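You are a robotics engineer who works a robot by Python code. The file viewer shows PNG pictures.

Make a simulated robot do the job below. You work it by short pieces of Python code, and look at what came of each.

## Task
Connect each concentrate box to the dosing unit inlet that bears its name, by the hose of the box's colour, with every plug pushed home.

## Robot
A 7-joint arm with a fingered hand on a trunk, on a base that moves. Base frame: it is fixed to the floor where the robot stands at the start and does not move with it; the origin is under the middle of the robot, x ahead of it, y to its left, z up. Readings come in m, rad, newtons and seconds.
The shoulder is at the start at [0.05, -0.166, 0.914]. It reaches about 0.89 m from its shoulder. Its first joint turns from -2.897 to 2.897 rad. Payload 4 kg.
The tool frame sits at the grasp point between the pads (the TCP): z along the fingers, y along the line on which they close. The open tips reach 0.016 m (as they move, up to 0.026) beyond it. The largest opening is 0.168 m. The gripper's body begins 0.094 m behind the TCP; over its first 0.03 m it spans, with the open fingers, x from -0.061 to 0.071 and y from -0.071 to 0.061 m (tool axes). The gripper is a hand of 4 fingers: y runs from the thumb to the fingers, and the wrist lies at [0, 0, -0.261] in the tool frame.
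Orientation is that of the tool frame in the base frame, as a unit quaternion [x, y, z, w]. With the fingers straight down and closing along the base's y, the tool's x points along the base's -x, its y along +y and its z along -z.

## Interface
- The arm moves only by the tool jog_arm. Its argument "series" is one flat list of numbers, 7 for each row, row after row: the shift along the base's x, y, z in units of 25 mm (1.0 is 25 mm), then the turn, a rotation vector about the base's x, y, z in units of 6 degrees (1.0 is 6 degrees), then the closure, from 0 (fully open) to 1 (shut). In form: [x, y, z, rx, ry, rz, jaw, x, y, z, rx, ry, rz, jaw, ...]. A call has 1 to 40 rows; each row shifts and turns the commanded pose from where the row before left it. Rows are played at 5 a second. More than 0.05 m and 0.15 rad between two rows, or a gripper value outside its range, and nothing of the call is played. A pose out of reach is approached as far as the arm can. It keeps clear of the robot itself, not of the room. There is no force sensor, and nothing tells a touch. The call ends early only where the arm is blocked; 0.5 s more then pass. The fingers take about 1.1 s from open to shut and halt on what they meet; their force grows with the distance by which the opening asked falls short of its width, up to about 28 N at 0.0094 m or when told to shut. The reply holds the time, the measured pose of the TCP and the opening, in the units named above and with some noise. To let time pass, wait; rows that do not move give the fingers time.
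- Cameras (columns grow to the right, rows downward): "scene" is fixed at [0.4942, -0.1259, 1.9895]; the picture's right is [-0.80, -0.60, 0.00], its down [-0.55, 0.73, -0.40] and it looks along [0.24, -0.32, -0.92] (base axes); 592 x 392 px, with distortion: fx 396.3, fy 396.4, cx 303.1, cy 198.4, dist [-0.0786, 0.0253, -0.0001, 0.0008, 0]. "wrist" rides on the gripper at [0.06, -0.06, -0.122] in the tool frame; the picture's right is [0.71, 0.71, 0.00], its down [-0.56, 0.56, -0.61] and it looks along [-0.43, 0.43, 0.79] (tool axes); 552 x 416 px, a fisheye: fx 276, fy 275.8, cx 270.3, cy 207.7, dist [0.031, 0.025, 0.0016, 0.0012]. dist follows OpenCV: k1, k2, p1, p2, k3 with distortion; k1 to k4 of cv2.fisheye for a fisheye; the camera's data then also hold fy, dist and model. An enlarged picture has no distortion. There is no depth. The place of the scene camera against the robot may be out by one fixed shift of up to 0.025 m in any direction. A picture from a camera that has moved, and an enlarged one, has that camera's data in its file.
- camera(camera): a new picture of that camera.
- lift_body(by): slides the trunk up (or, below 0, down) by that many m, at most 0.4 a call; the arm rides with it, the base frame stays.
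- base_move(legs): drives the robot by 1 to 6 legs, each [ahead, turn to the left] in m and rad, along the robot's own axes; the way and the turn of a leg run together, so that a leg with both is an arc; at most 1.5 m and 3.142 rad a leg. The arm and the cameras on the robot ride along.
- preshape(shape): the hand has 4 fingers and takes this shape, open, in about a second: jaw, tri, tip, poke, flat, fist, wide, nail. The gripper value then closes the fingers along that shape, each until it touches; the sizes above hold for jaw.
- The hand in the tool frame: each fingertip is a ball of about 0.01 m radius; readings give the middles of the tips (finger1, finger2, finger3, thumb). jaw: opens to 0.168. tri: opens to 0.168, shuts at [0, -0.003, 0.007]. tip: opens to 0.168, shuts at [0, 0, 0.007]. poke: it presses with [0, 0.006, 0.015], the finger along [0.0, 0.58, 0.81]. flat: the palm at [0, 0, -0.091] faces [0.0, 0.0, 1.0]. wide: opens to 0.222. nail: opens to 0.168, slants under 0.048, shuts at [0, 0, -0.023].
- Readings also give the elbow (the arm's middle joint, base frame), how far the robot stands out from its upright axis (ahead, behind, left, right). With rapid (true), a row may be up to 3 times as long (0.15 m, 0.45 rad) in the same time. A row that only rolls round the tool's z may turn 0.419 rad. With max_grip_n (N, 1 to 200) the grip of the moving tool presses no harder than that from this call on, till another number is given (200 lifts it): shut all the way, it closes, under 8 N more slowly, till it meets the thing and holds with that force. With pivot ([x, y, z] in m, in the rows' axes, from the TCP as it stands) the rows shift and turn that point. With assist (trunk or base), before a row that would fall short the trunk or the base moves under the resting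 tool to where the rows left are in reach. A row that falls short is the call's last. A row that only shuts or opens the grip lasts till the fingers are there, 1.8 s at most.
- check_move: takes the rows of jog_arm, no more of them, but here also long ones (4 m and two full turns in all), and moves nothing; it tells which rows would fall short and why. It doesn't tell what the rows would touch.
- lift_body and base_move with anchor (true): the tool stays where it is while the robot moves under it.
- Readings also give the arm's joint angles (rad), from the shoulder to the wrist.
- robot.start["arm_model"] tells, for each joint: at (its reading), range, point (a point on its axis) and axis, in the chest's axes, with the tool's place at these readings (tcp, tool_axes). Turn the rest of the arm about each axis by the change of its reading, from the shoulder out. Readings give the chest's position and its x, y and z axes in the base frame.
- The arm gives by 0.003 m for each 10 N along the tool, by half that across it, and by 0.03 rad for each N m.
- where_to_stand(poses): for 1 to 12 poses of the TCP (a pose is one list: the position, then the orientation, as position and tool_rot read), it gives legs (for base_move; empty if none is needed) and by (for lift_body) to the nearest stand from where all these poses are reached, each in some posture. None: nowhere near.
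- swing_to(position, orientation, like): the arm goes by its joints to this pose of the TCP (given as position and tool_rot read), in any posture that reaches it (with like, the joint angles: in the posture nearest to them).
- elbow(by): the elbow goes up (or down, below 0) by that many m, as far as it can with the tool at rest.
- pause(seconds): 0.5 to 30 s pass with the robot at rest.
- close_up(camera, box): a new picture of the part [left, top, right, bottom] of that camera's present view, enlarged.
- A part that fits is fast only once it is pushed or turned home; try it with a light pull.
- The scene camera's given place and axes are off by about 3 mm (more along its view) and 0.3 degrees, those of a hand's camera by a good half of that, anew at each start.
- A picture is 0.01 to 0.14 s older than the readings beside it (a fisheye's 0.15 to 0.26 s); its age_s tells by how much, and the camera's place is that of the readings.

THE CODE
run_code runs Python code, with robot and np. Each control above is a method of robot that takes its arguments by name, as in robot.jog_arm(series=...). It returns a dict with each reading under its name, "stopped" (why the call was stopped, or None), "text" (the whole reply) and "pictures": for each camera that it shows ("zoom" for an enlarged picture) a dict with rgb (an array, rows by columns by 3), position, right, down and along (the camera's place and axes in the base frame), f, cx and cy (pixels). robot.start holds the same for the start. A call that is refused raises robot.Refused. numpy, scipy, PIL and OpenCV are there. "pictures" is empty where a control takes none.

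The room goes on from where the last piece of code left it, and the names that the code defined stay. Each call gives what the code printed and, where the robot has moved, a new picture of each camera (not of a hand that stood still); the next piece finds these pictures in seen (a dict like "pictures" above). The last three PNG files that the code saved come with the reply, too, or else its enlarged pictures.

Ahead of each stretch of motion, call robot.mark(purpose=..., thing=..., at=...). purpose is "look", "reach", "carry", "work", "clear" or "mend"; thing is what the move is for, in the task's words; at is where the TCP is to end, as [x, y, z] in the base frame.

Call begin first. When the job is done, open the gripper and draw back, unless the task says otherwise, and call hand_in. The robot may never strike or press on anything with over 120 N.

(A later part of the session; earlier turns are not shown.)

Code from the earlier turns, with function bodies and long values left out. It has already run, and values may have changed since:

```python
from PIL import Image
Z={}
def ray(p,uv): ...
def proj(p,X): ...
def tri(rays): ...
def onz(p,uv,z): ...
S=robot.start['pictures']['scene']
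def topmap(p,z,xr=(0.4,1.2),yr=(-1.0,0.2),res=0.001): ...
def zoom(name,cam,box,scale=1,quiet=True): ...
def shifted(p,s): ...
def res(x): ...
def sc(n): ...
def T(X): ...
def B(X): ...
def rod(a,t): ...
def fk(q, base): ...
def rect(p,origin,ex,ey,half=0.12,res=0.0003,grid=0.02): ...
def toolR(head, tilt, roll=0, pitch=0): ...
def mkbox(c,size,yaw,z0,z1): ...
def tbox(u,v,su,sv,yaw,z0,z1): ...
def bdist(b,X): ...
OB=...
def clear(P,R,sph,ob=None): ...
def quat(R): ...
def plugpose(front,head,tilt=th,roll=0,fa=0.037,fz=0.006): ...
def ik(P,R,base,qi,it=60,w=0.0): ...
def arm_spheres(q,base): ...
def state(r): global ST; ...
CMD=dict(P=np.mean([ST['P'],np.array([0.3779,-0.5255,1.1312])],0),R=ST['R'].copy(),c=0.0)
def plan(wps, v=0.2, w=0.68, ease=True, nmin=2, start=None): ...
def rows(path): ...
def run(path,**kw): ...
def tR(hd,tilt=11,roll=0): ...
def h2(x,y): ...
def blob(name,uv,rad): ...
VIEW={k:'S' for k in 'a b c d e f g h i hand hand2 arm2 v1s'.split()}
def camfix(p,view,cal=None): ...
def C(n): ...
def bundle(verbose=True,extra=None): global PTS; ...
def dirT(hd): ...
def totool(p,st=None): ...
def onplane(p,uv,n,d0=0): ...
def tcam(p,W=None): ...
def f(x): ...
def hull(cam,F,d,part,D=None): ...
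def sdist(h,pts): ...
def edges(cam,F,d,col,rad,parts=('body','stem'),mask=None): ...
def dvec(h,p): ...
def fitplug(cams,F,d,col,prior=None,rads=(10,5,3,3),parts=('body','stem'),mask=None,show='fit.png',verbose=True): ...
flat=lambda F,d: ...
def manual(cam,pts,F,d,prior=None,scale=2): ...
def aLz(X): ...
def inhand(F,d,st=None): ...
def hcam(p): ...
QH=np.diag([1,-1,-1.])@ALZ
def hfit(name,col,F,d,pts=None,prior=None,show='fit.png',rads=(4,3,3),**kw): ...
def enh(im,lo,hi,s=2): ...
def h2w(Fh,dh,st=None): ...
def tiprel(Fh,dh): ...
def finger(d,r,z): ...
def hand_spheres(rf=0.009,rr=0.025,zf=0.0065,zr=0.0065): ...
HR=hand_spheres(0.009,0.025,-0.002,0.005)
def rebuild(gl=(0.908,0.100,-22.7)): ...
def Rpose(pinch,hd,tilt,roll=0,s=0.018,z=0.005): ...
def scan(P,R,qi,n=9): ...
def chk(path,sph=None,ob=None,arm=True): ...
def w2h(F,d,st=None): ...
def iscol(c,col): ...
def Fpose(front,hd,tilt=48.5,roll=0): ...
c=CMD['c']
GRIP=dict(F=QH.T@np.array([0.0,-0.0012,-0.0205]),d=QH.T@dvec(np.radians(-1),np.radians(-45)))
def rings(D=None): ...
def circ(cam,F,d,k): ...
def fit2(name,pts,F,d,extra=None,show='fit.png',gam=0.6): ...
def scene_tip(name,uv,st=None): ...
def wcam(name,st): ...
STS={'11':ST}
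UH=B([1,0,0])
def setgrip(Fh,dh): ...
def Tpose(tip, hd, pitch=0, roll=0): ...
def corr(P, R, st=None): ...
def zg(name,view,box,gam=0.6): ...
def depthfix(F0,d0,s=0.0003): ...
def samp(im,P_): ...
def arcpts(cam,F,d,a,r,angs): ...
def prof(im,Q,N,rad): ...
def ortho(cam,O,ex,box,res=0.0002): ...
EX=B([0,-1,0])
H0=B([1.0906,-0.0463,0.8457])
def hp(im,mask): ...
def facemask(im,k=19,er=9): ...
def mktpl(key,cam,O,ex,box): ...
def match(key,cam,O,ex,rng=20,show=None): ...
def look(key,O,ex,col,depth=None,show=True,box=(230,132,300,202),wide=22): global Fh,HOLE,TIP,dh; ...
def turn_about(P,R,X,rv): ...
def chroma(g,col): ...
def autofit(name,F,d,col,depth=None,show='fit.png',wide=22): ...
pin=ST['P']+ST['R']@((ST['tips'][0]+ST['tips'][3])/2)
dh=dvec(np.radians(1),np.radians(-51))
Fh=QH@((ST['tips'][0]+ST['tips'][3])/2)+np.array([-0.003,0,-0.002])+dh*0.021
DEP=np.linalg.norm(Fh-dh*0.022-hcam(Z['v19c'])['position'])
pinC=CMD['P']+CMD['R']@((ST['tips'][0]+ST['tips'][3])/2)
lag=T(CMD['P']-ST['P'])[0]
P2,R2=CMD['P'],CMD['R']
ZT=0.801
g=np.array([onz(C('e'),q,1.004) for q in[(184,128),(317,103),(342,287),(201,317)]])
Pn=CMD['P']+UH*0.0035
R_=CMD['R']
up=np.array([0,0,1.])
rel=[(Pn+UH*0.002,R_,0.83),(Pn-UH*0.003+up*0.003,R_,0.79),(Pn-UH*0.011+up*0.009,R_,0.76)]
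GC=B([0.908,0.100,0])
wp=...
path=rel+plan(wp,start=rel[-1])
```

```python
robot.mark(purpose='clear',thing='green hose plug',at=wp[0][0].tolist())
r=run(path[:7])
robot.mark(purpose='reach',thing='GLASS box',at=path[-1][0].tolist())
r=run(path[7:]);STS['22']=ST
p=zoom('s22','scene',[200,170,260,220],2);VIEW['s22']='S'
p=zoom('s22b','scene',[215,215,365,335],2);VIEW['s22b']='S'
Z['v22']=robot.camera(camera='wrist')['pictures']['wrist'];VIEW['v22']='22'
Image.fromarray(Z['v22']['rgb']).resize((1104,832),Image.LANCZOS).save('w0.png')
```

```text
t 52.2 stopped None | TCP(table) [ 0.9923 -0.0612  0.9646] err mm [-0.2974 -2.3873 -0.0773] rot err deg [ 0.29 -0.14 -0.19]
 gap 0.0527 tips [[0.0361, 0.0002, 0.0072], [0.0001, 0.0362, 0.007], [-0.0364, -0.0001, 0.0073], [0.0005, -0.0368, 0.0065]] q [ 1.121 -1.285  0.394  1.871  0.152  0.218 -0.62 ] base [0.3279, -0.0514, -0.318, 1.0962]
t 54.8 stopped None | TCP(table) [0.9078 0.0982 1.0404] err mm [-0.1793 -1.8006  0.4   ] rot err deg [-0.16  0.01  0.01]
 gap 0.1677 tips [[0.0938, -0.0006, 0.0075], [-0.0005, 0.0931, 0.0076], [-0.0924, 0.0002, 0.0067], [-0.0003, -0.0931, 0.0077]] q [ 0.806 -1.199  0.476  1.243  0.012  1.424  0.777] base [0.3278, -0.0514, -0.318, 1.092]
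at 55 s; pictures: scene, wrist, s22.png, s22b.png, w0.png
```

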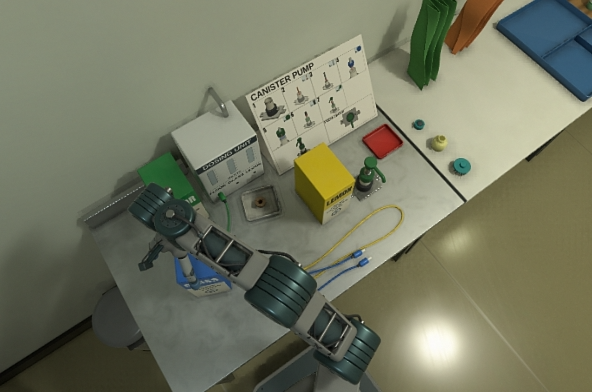

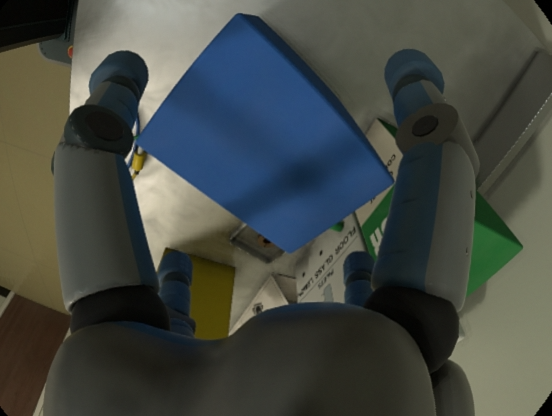

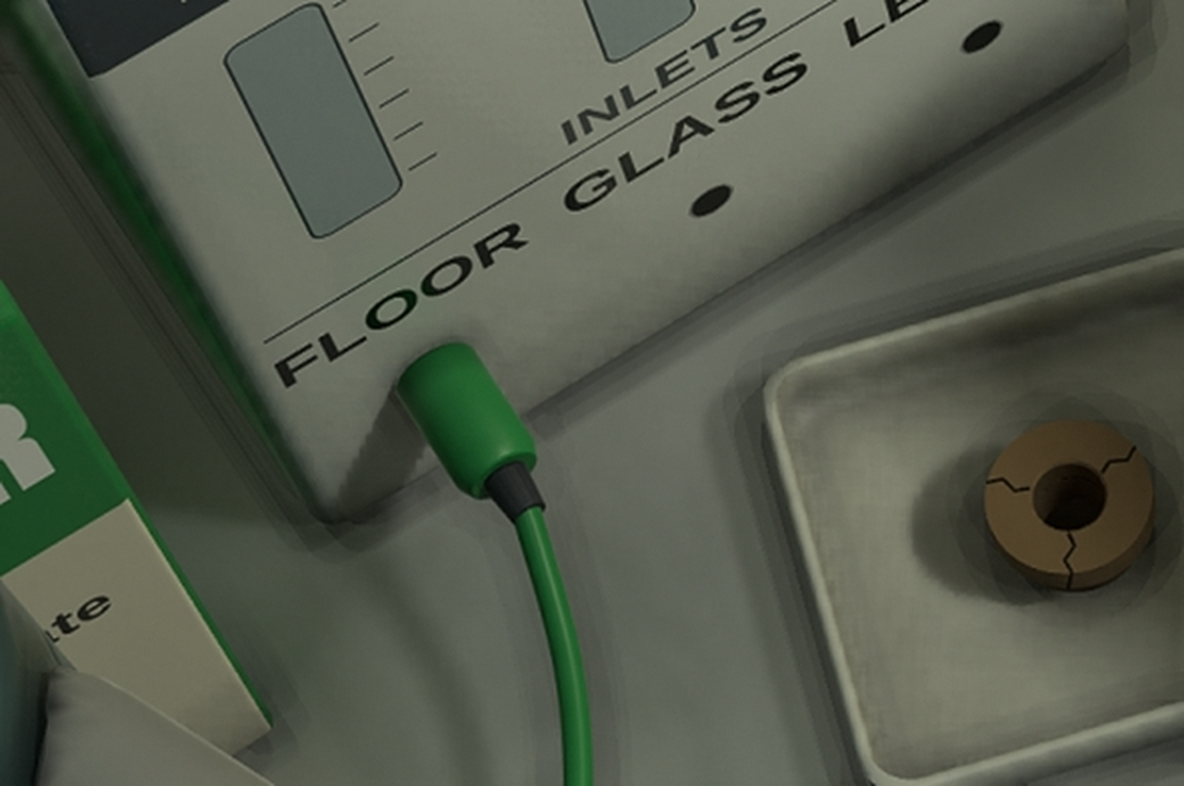

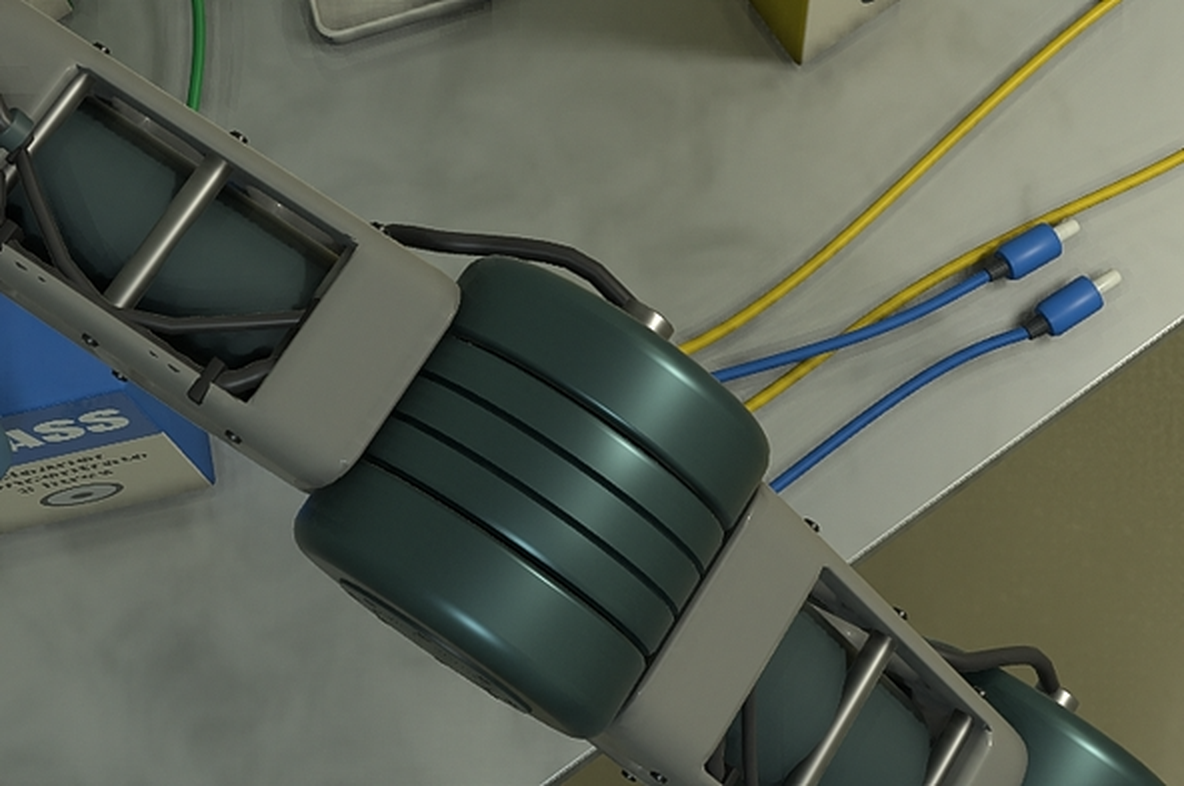

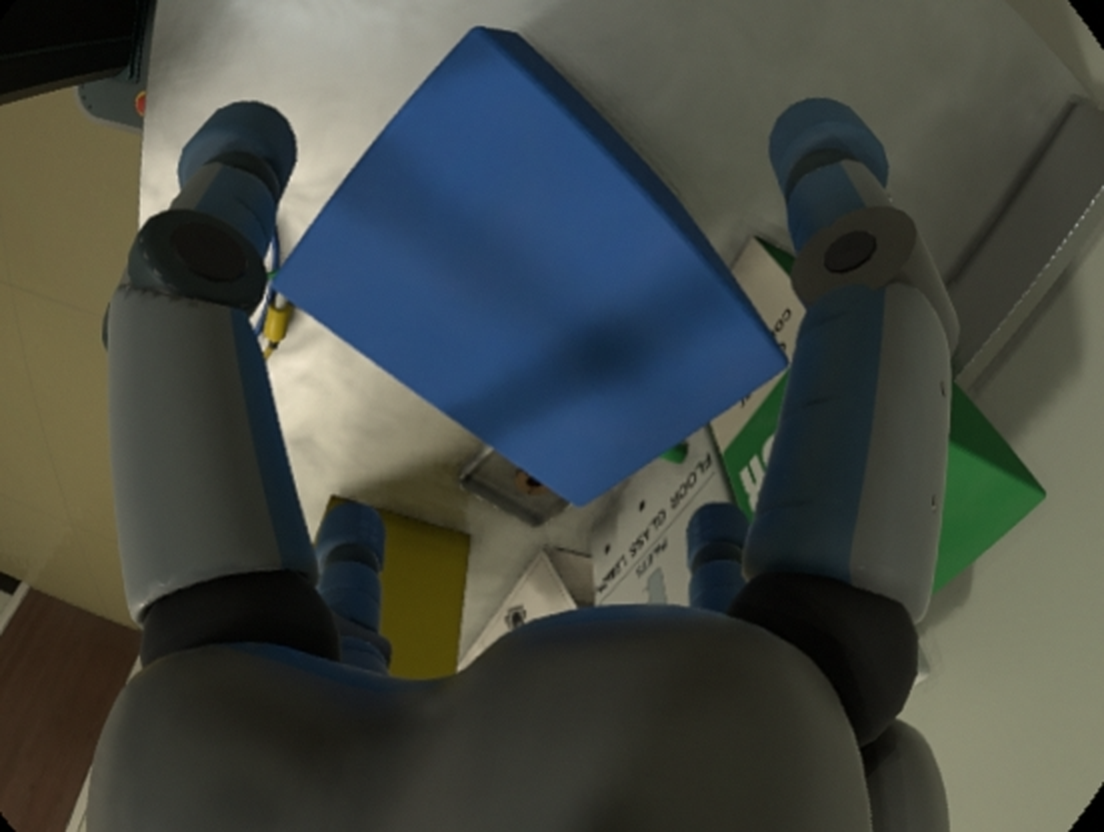

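```python
p=zg('v22a','22',[318,203,368,253])
cw=wcam('v22',ST)
for z in(1.002,1.005):
    g=np.array([onz(cw,h2(*q),z) for q in[(476,25),(271,285),(580,507),(790,364)]]);print(T(g).round(4).tolist(),T(g.mean(0)),np.linalg.norm(g-np.roll(g,1,0),axis=1))
def seat(name,hole,n,col,show='seat.png',rads=(6,4,3)):
    # plug fitted in the scene picture, its axis held on the socket's line; prints the gap to the face
    F,d=fitplug([C(name)],hole,n,col,lambda F,d:list(np.cross(F-hole,n)/0.00005*[1,1,0.2])+[(d-n)[2]/0.002,(F-hole)[2]/0.00002],rads=rads,parts=('body',),show=show,verbose=False)
    print('gap mm',round((hole-F)@n*1e3,2),'yaw',round(np.degrees(np.cross(n,d)[2]),1))
seat('s22',PTS['iF'],UH,'g')
```

```text
[[0.8597, 0.1759, 1.002], [0.8201, 0.079, 1.002], [0.9591, 0.0226, 1.002], [0.9995, 0.1186, 1.002]] [0.9096 0.099  1.002 ] [0.1512 0.1046 0.15   0.1042]
[[0.86, 0.1759, 1.005], [0.8212, 0.0809, 1.005], [0.9575, 0.0255, 1.005], [0.9973, 0.1197, 1.005]] [0.909  0.1005 1.005 ] [0.1483 0.1027 0.1472 0.1022]
gap mm 0.34 yaw -1.0
at 55 s; pictures: v22a.png, seat.png
```

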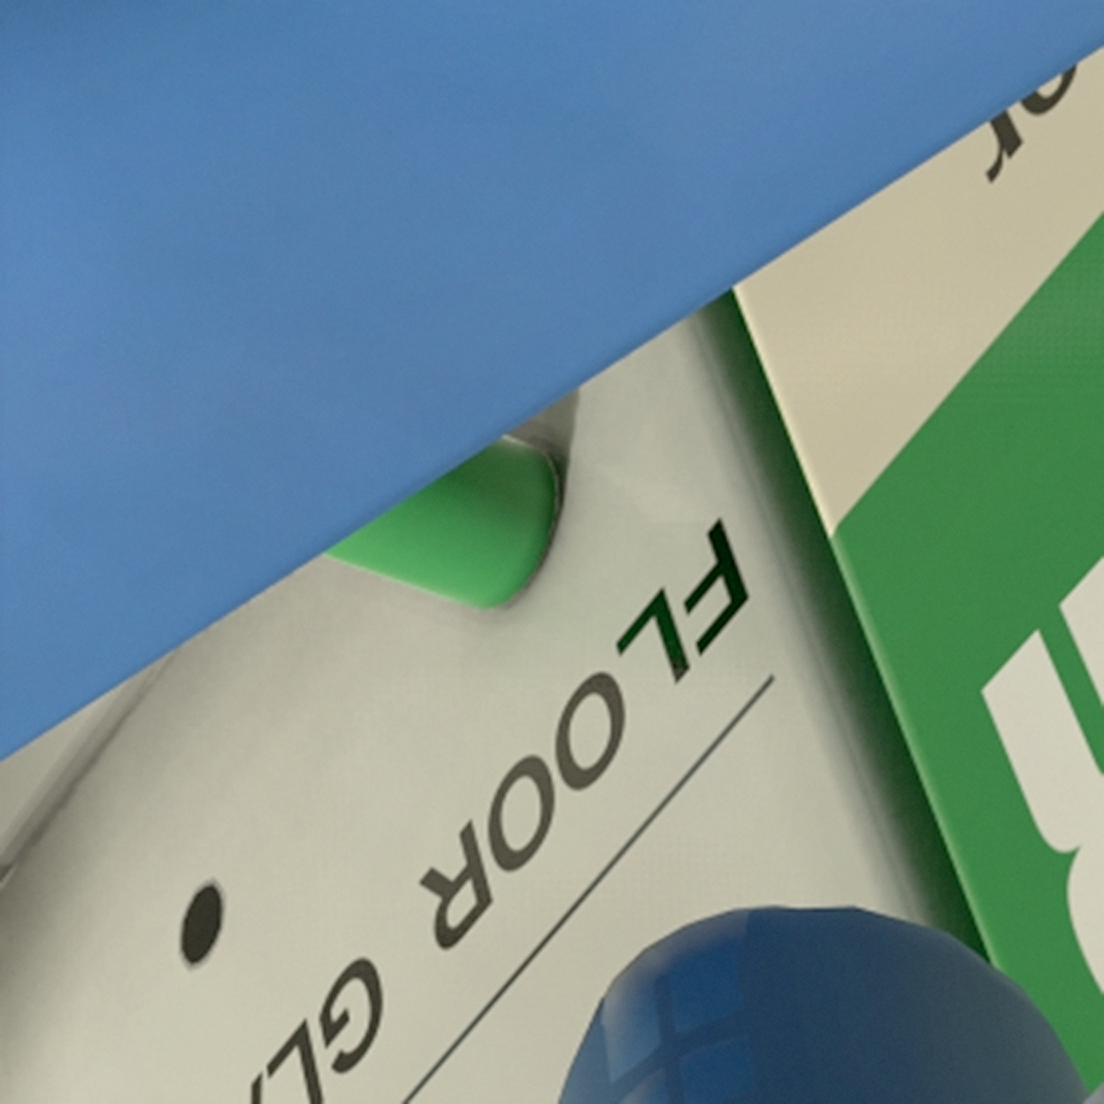

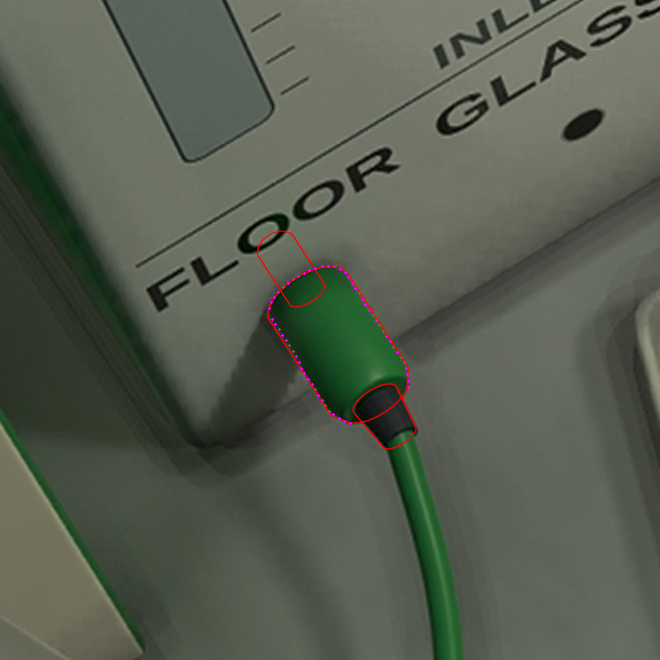

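```python
p=zg('v22b','22',[105,95,175,195])
print(T(onz(C('s11b'),h2(738,613),0.81)),T(onz(C('s11b'),h2(800,668),0.80)))
S_=seen['scene'] if False else None
for q in[(227,235),(228,255),(233,270),(250,281),(275,290)]: print(T(onz(camfix(S,'S'),q,0.81)))
```

```text
[ 0.6212 -0.0574  0.81  ] [ 0.5931 -0.0657  0.8   ]
[0.9714 0.0048 0.81  ]
[0.9146 0.0351 0.81  ]
[0.8662 0.0466 0.81  ]
[0.809  0.0223 0.81  ]
[ 0.7445 -0.0239  0.81  ]
at 55 s; pictures: v22b.png
```

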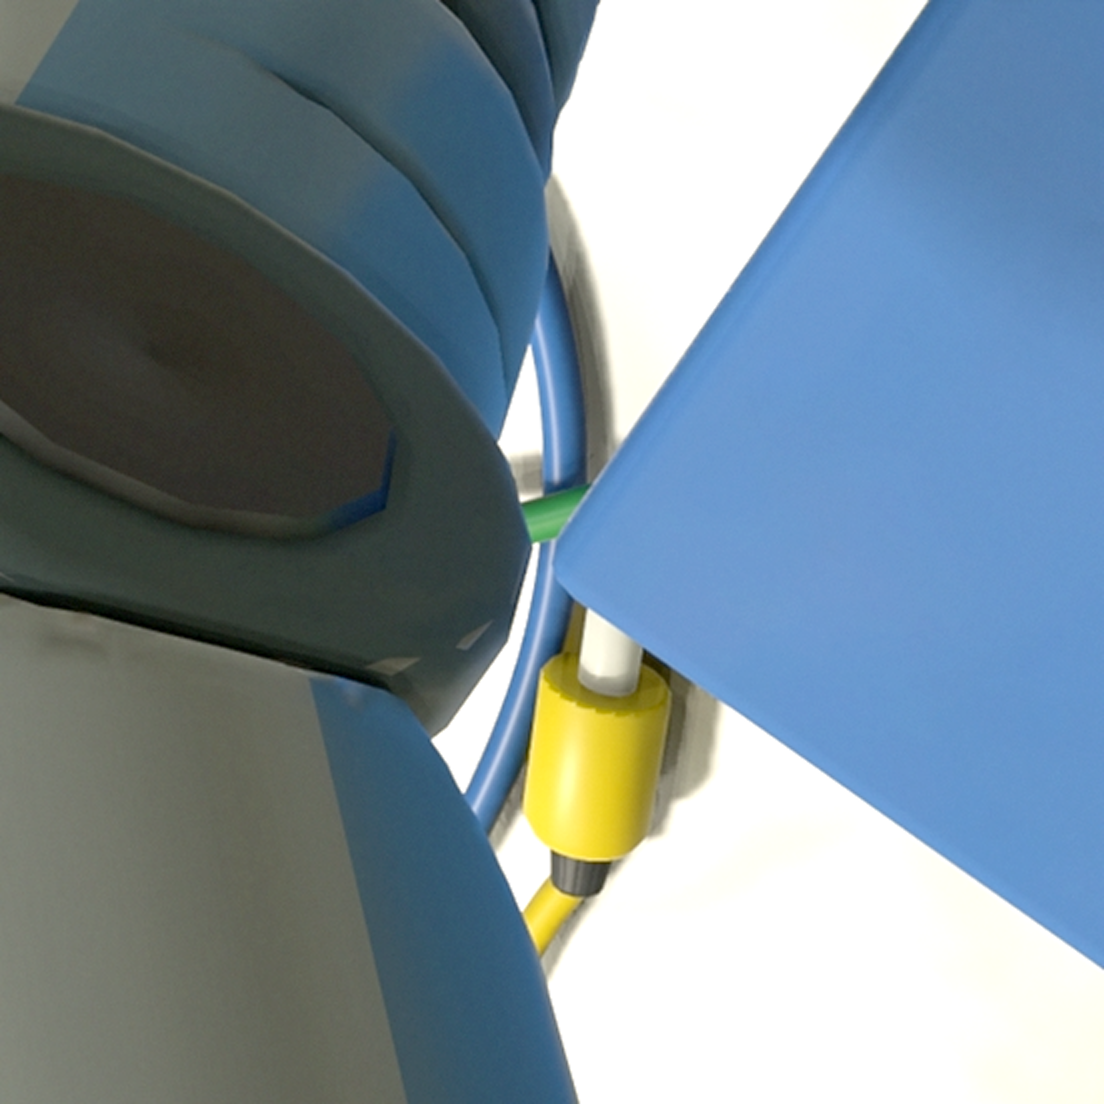

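```python
cw=wcam('v22',ST)
sF=onz(C('e'),blob('e',(255,103),7),0.8435);print('floor socket',T(sF))
fl=np.array([onz(C('a'),q,1.003) for q in[(57,210),(141,163),(206,262),(120,316)]]);print(T(fl))
HO=hand_spheres(0.030,0.030)
res_=[]
for ang in(110,120,130,140,150):
  for dy in(0,-8,-14):
    du,dv=0.041*np.cos(np.radians(ang)),0.041*np.sin(np.radians(ang))
    ob={'g':tbox(0.909+du,0.1005+dv,0.148,0.103,-22.3+dy,ZT,1.005)};out=[]
    for ro in(55,65,72):
        cs=[]
        for back,tl,sp in((0.043,46,HR),(0.021,56,HR),(0.033,54,HO)):
            P,R=Rpose(B([1.059-back,0.068,0.846]),1.5,tl,ro);cs.append(clear(P,R,sp,ob)['g'])
        out.append([round(x*1000) for x in cs])
    print(ang,dy,out)
for ro in(55,65,72):
    for back,tl,sp in((0.043,46,HR),(0.021,56,HR)):
        P,R=Rpose(B([1.059-back,0.068,0.846]),1.5,tl,ro);q,e=ik(P,R,ST['base'],[0.9,-1.0,0.9,1.6,-0.7,0,-0.3],200)
        print(ro,tl,{k:v for k,v in clear(P,R,sp).items() if v<.03 and k!='glass'},q.round(2),round(e,4),{k:v for k,v in clear(np.zeros(3),np.eye(3),arm_spheres(q,ST['base'])).items() if v<.06})
```

```text
floor socket [1.0598 0.07   0.8435]
[[1.2066 0.1205 1.003 ]
 [1.2071 0.0192 1.003 ]
 [1.0597 0.0185 1.003 ]
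 [1.0563 0.1208 1.003 ]]
110 0 [[1, 4, -2], [6, 10, 4], [10, 14, 8]]
110 -8 [[5, 4, 1], [11, 8, 8], [15, 8, 11]]
110 -14 [[9, 2, 2], [16, 3, 8], [19, 3, 12]]
120 0 [[4, 4, 1], [9, 8, 6], [13, 9, 11]]
120 -8 [[8, 1, 1], [14, 2, 8], [18, 3, 12]]
120 -14 [[10, -5, 4], [18, -4, 7], [22, -3, 7]]
130 0 [[5, 1, 1], [12, 2, 8], [15, 3, 11]]
130 -8 [[8, -6, 2], [16, -4, 5], [20, -4, 6]]
130 -14 [[11, -11, -2], [17, -10, 0], [19, -10, 1]]
140 0 [[6, -6, -2], [12, -4, 4], [16, -4, 5]]
140 -8 [[7, -13, -3], [14, -11, -2], [17, -11, -1]]
140 -14 [[7, -18, -9], [10, -17, -7], [12, -17, -6]]
150 0 [[3, -13, -5], [11, -11, -3], [16, -11, -2]]
150 -8 [[5, -20, -10], [9, -18, -9], [10, -18, -8]]
150 -14 [[0, -26, -16], [3, -25, -14], [4, -24, -14]]
55 46 {'floor': 0.0211, 'table': 0.0105} [ 1.15 -1.01  1.07  1.67 -0.84 -0.42 -0.53] 0.0001 {'lemon': 0.0533}
55 56 {'floor': 0.0032, 'table': 0.0061} [ 1.14 -1.08  1.1   1.7  -0.76 -0.68 -0.49] 0.0 {}
65 46 {'floor': 0.0211, 'tray': 0.0291, 'table': 0.005} [ 1.15 -0.94  1.21  1.56 -1.03 -0.42 -0.53] 0.0 {'lemon': 0.0291}
65 56 {'floor': 0.0032, 'table': 0.0018} [ 1.15 -1.03  1.23  1.6  -0.94 -0.68 -0.5 ] 0.0 {'table': 0.0517}
72 46 {'floor': 0.0211, 'tray': 0.0192, 'table': 0.0017} [ 1.14 -0.89  1.32  1.47 -1.14 -0.42 -0.51] 0.0 {'lemon': 0.0167, 'table': 0.0419}
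72 56 {'floor': 0.0032, 'tray': 0.0227, 'table': -0.0007} [ 1.15 -0.99  1.32  1.52 -1.06 -0.69 -0.49] 0.0 {'lemon': 0.0491, 'table': 0.0318}
at 55 s; pictures: none, as the robot has not moved
```

```python
Pg=B([0.909,0.102,0.991]);R_=tR(-67.4,0)
path=plan([(Pg,R_,0.0)],v=0.08);path+=[(Pg,R_,1.0),(Pg,R_,1.0),(Pg,R_,1.0)]
robot.mark(purpose='reach',thing='GLASS box',at=Pg.tolist())
r=run(path,max_grip_n=25)
```

```text
t 57.6 stopped None | TCP(table) [0.9096 0.1006 0.9903] err mm [ 0.5725 -1.4381 -0.7   ] rot err deg [ 0.17  0.16 -0.18]
 gap 0.153 tips [[0.0778, -0.0003, 0.007], [-0.0003, 0.0906, 0.0075], [-0.0767, 0.0001, 0.0062], [-0.0003, -0.0897, 0.0074]] q [ 0.88  -1.279  0.553  1.3   -0.007  1.288  0.799] base [0.3278, -0.0514, -0.318, 1.0923]
at 58 s; pictures: scene, wrist
```

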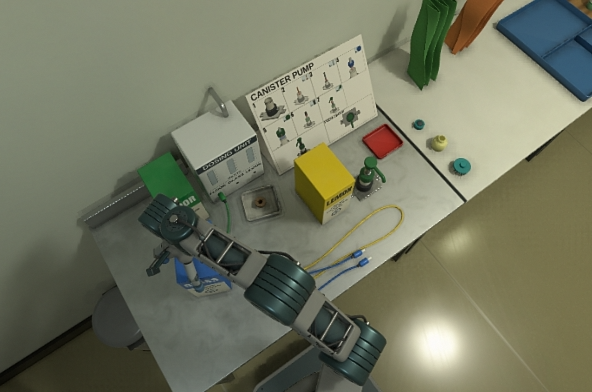

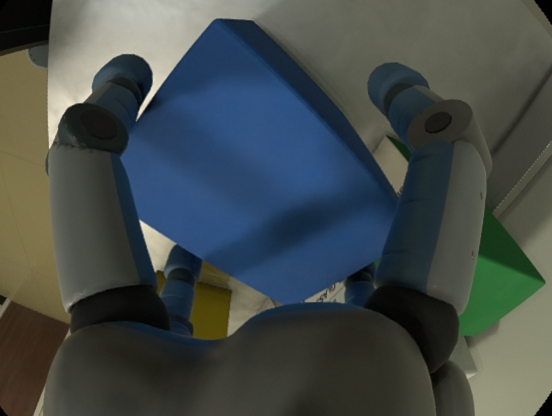

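```python
sh=B([-0.0205,0.039,0]);P_=CMD['P'].copy()
robot.mark(purpose='carry',thing='GLASS box, to free the FLOOR socket',at=(P_+sh).tolist())
r=run([(P_,R_,1.0),(P_+up*0.002,R_,1.0),(P_+up*0.004+sh*0.08,R_,1.0),(P_+up*0.005+sh*0.2,R_,1.0),(P_+up*0.005+sh*0.33,R_,1.0)])
p=zoom('s23','scene',[160,240,250,310],2)
```

```text
t 59.1 stopped None | TCP(table) [0.9036 0.1097 0.9958] err mm [ 1.4088 -5.2009 -0.2   ] rot err deg [ 0.17  0.16 -0.69]
 gap 0.1426 tips [[0.0574, 0.0, 0.007], [-0.0004, 0.0956, 0.0055], [-0.068, 0.0006, 0.0058], [-0.0003, -0.0897, 0.0074]] q [ 0.866 -1.29   0.536  1.307 -0.009  1.299  0.834] base [0.3279, -0.0514, -0.318, 1.0908]
at 59 s; pictures: scene, wrist, s23.png
```

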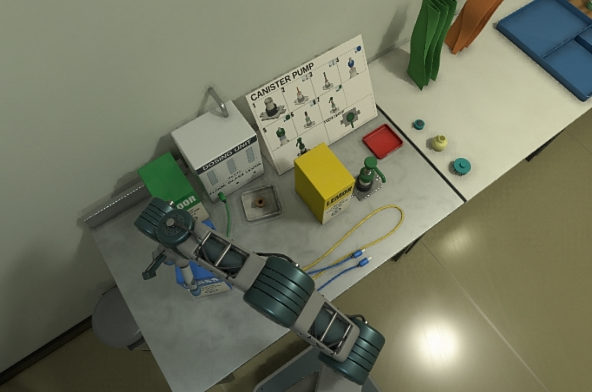

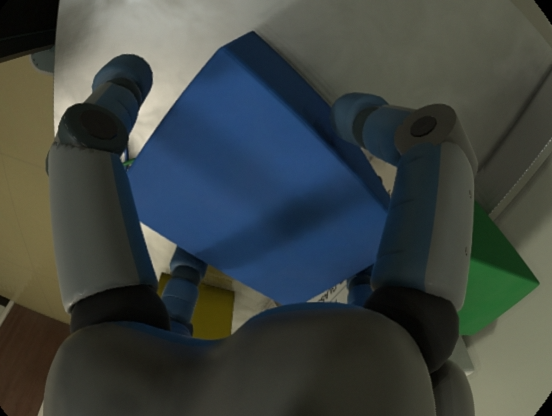

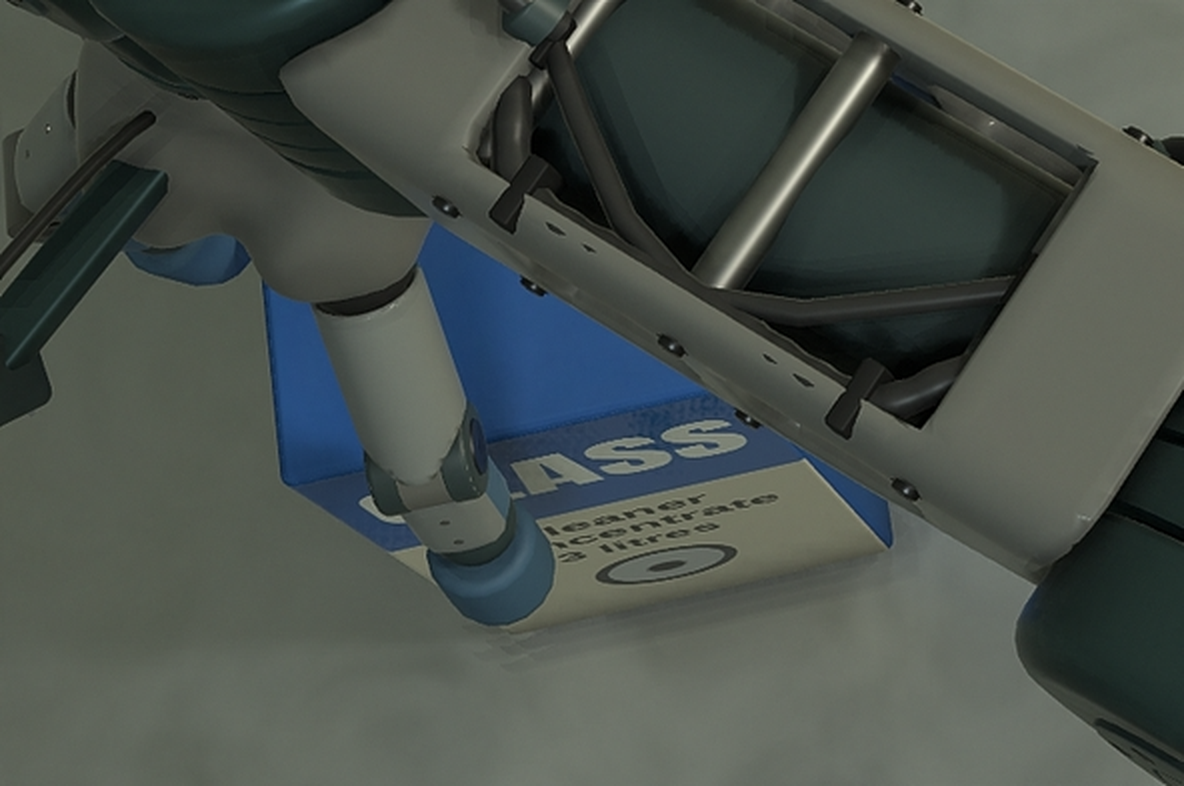

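```python
VIEW['s23']='S'
def cmp_pts(name,pts):
    for lab,old,new,z in pts: print(lab,T(onz(C('e'),old,z)),T(onz(C(name),h2(*new),z)))
cmp_pts('s23',[('bottom FR',(387,336),(891,548),0.80),('top FL',(201,317),(283,484),1.003),('socket',blob('e',(319,342),6),(665,566),0.8435)])
```

```text
bottom FR [0.822 0.081 0.8  ] [0.8211 0.081  0.8   ]
top FL [0.8594 0.1772 1.003 ] [0.8594 0.1774 1.003 ]
socket [0.8393 0.1289 0.8435] [0.8395 0.1296 0.8435]
at 59 s; pictures: none, as the robot has not moved
```

```python
r=run([(P_+up*0.007+sh*0.40,R_,1.0),(P_+up*0.009+sh*0.47,R_,1.0),(P_+up*0.009+sh*0.52,R_,1.0)])
p=zoom('s24','scene',[160,240,250,310],2);VIEW['s24']='S'
```

```text
t 60.9 stopped None | TCP(table) [0.9003 0.1173 0.9955] err mm [ 1.9605 -4.972  -4.5   ] rot err deg [ 0.01  0.16 -0.54]
 gap 0.1362 tips [[0.0507, 0.0001, 0.0073], [0.0001, 0.0918, 0.0057], [-0.0671, -0.0008, 0.0066], [0.0002, -0.074, 0.0095]] q [ 0.86  -1.302  0.527  1.316 -0.002  1.299  0.843] base [0.3278, -0.0514, -0.318, 1.0908]
at 61 s; pictures: scene, wrist, s24.png
```

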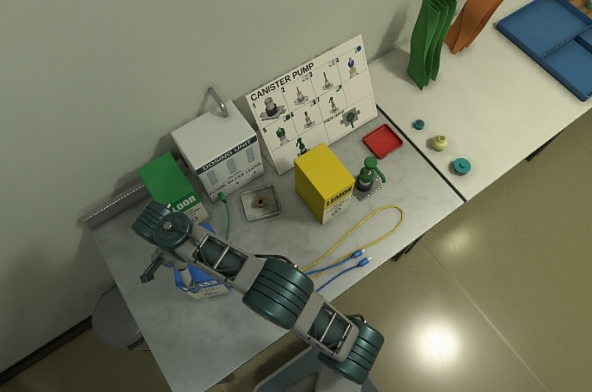

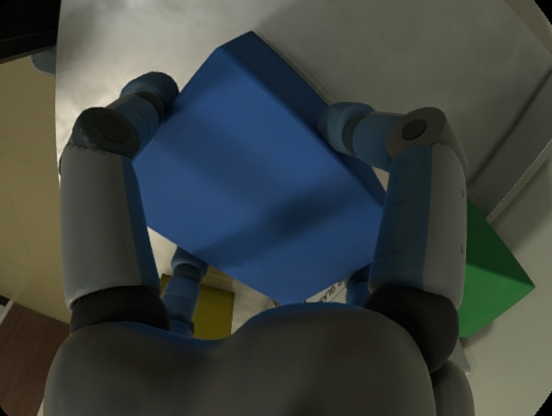

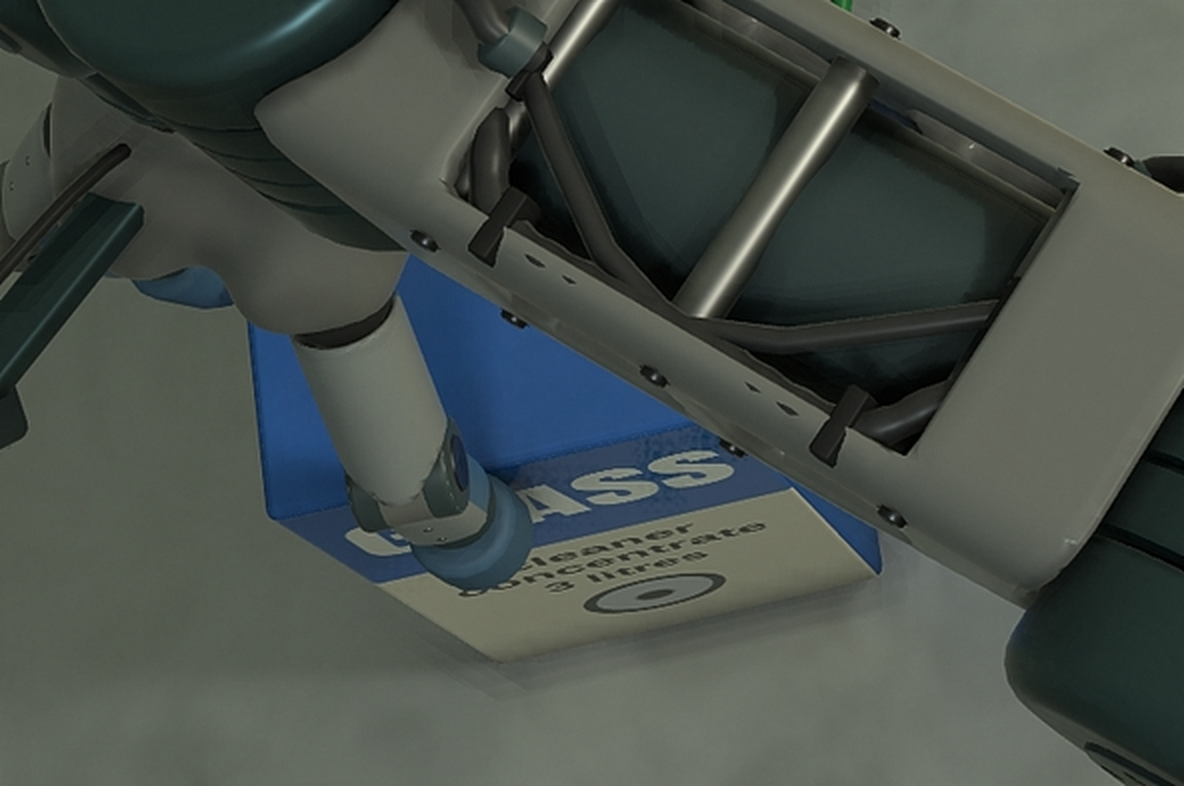

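```python
cmp_pts('s24',[('bottom FR',(387,336),(880,574),0.80),('top FL',(201,317),(268,518),1.003),('socket',blob('e',(319,342),6),(654,594),0.8435)])
r=run([(P_+up*0.009+sh*s,R_,1.0) for s in(0.60,0.72,0.86,1.0,1.12,1.22,1.27)])
p=zoom('s25','scene',[150,245,240,315],2);VIEW['s25']='S'
```

```text
bottom FR [0.822 0.081 0.8  ] [0.8168 0.087  0.8   ]
top FL [0.8594 0.1772 1.003 ] [0.8546 0.1837 1.003 ]
socket [0.8393 0.1289 0.8435] [0.8349 0.1355 0.8435]
t 62.7 stopped None | TCP(table) [0.8849 0.1468 0.9973] err mm [ 1.9009 -4.7625 -2.7   ] rot err deg [ 0.08  0.08 -0.54]
 gap 0.1364 tips [[0.0507, 0.0001, 0.0073], [0.0001, 0.0918, 0.0057], [-0.0671, -0.0008, 0.0066], [0.0002, -0.074, 0.0095]] q [ 0.833 -1.346  0.506  1.347 -0.002  1.286  0.915] base [0.3278, -0.0514, -0.318, 1.0908]
at 63 s; pictures: scene, wrist, s25.png
```

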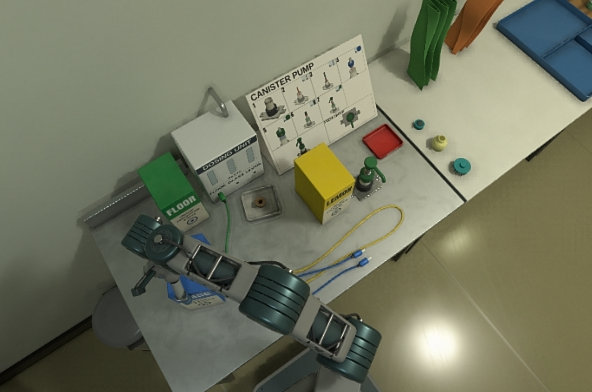

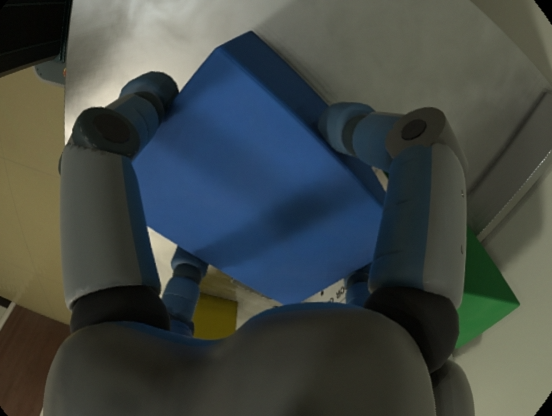

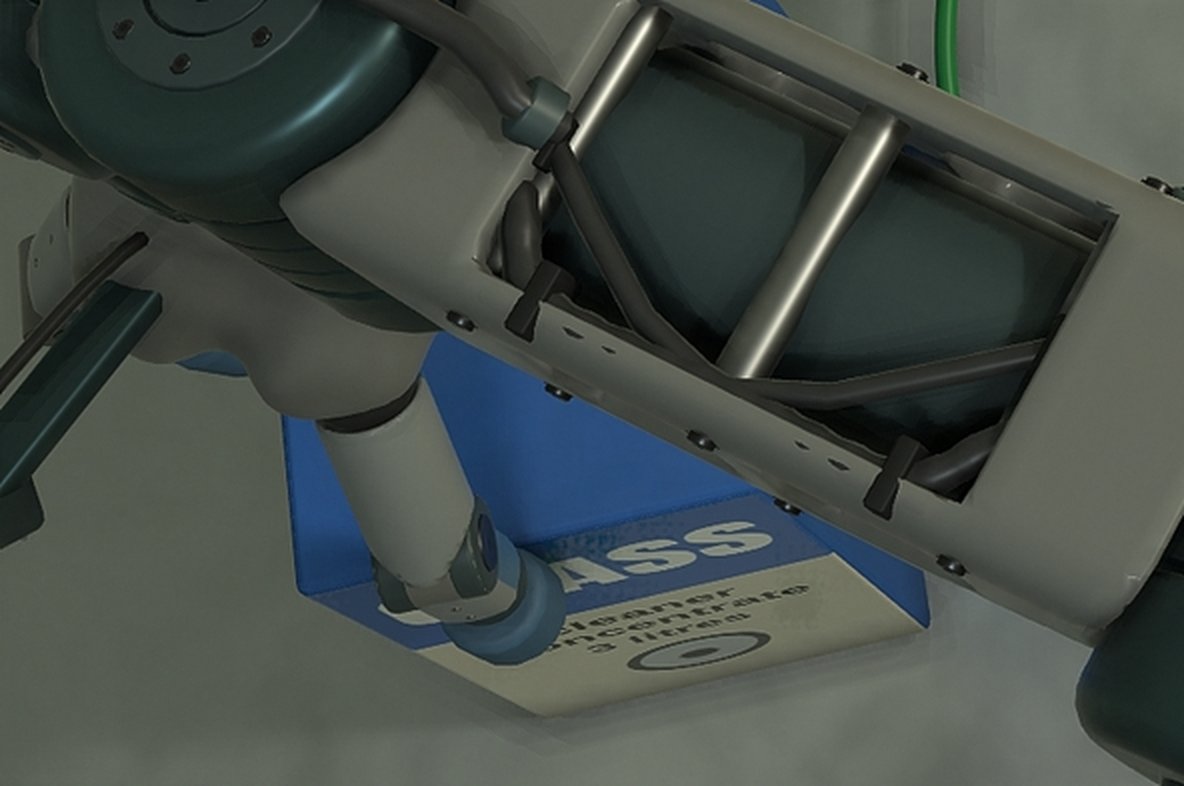

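```python
cmp_pts('s25',[('bottom FR',(387,336),(930,628),0.80),('top FL',(201,317),(298,592),1.003),('socket',blob('e',(319,342),6),(699,652),0.8435)])
```

```text
bottom FR [0.822 0.081 0.8  ] [0.8009 0.1154 0.8   ]
top FL [0.8594 0.1772 1.003 ] [0.8393 0.2123 1.003 ]
socket [0.8393 0.1289 0.8435] [0.8192 0.164  0.8435]
at 63 s; pictures: none, as the robot has not moved
```

```python
GC=B([0.8873,0.138,0]);rebuild((0.8873,0.138,-22.5));OB['glass']['c'][2]+=0.002
P1=P_+up*0.008+sh*1.335
r=run([(P1,R_,1.0),(P1-up*0.004,R_,1.0)])
Pc=GC+B([0,0.0015,0.995])
rel=[(Pc+(P1-up*0.004-Pc)*0.5,R_,0.2),(Pc,R_,0.0),(Pc,R_,0.0),(Pc+up*0.012,R_,0.0)]
wp=[(GC+up*1.045,R_,0.0),(B([0.83,0.05,1.055]),tR(-110,10),0.3),(B([0.735,-0.03,0.95]),tR(-160,25),0.6)]
path=rel+plan(wp,start=rel[-1]);chk(path[5:]);chk(path)
```

```text
t 63.7 stopped None | TCP(table) [0.882  0.1493 0.9962] err mm [ 0.4008 -4.7527  1.2   ] rot err deg [ 0.08 -0.08 -0.54]
 gap 0.1361 tips [[0.0507, 0.0001, 0.0073], [0.0001, 0.0918, 0.0057], [-0.0671, -0.0008, 0.0066], [0.0002, -0.074, 0.0095]] q [ 0.827 -1.347  0.508  1.349 -0.003  1.285  0.922] base [0.3278, -0.0514, -0.318, 1.091]
15 rows; hand {'glass': 0.0263} arm {} [ 1.53 -1.91  0.73  1.26  0.79  1.59  1.59]
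every row is in reach

20 rows; hand {'glass': -0.0136} arm {} [ 1.53 -1.91  0.73  1.26  0.79  1.59  1.59]
every row is in reach
at 64 s; pictures: scene, wrist
```

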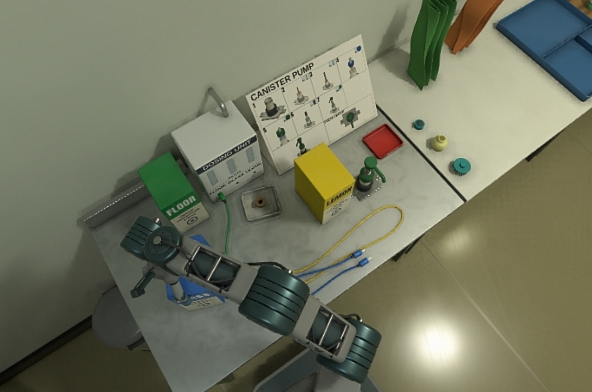

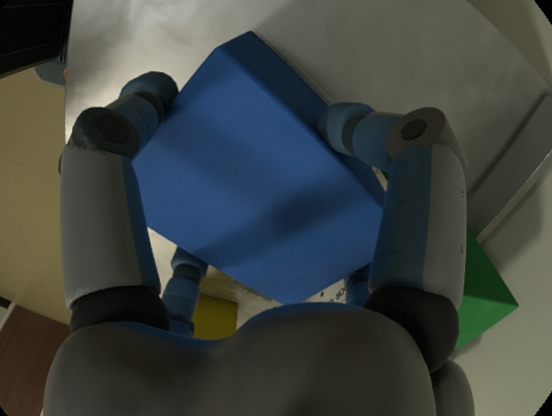

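```python
robot.mark(purpose='clear',thing='GLASS box',at=wp[0][0].tolist())
r=run(path[:7])
robot.mark(purpose='reach',thing='green hose, free plug',at=path[-1][0].tolist())
r=run(path[7:]);STS['26']=ST
```

```text
t 65.6 stopped None | TCP(table) [0.8781 0.1202 1.0505] err mm [ 0.2658  0.6086 -0.5981] rot err deg [0.11 0.13 0.13]
 gap 0.1561 tips [[0.0819, -0.0001, 0.0089], [-0.0007, 0.0819, 0.0096], [-0.0822, -0.0008, 0.0098], [-0.0001, -0.0845, 0.0082]] q [ 0.798 -1.304  0.396  1.328  0.176  1.426  0.853] base [0.3278, -0.0514, -0.318, 1.0906]
t 68.8 stopped None | TCP(table) [ 0.7361 -0.0302  0.9495] err mm [ 1.0604 -0.2319 -0.5   ] rot err deg [-0.2  -0.04  0.14]
 gap 0.0668 tips [[0.0415, 0.0, 0.0064], [0.0008, 0.0407, 0.0059], [-0.0406, 0.0, 0.0063], [-0.0003, -0.0427, 0.0057]] q [ 1.527 -1.916  0.752  1.244  0.84   1.588  1.55 ] base [0.3278, -0.0514, -0.318, 1.0929]
at 69 s; pictures: scene, wrist
```

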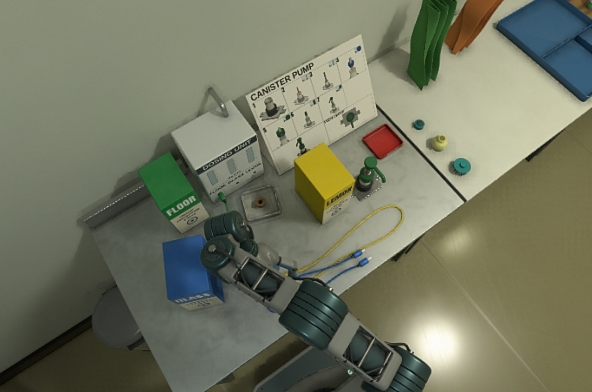

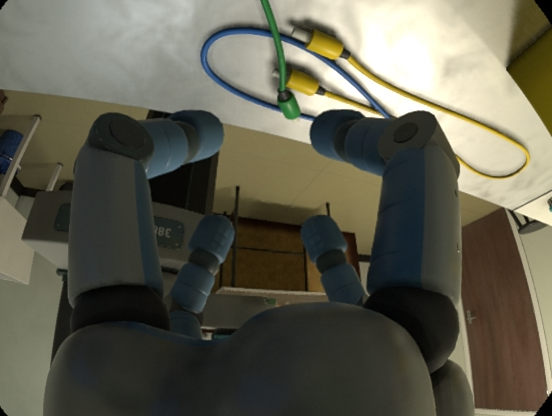

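```python
p=zg('v26a','26',[245,45,345,135],0.9)
p=zoom('s26a','scene',[160,195,240,315],2);VIEW['s26a']='S'
p=zoom('s26b','scene',[165,195,215,235],2);VIEW['s26b']='S'
```

```text
at 69 s; pictures: v26a.png, s26a.png, s26b.png
```

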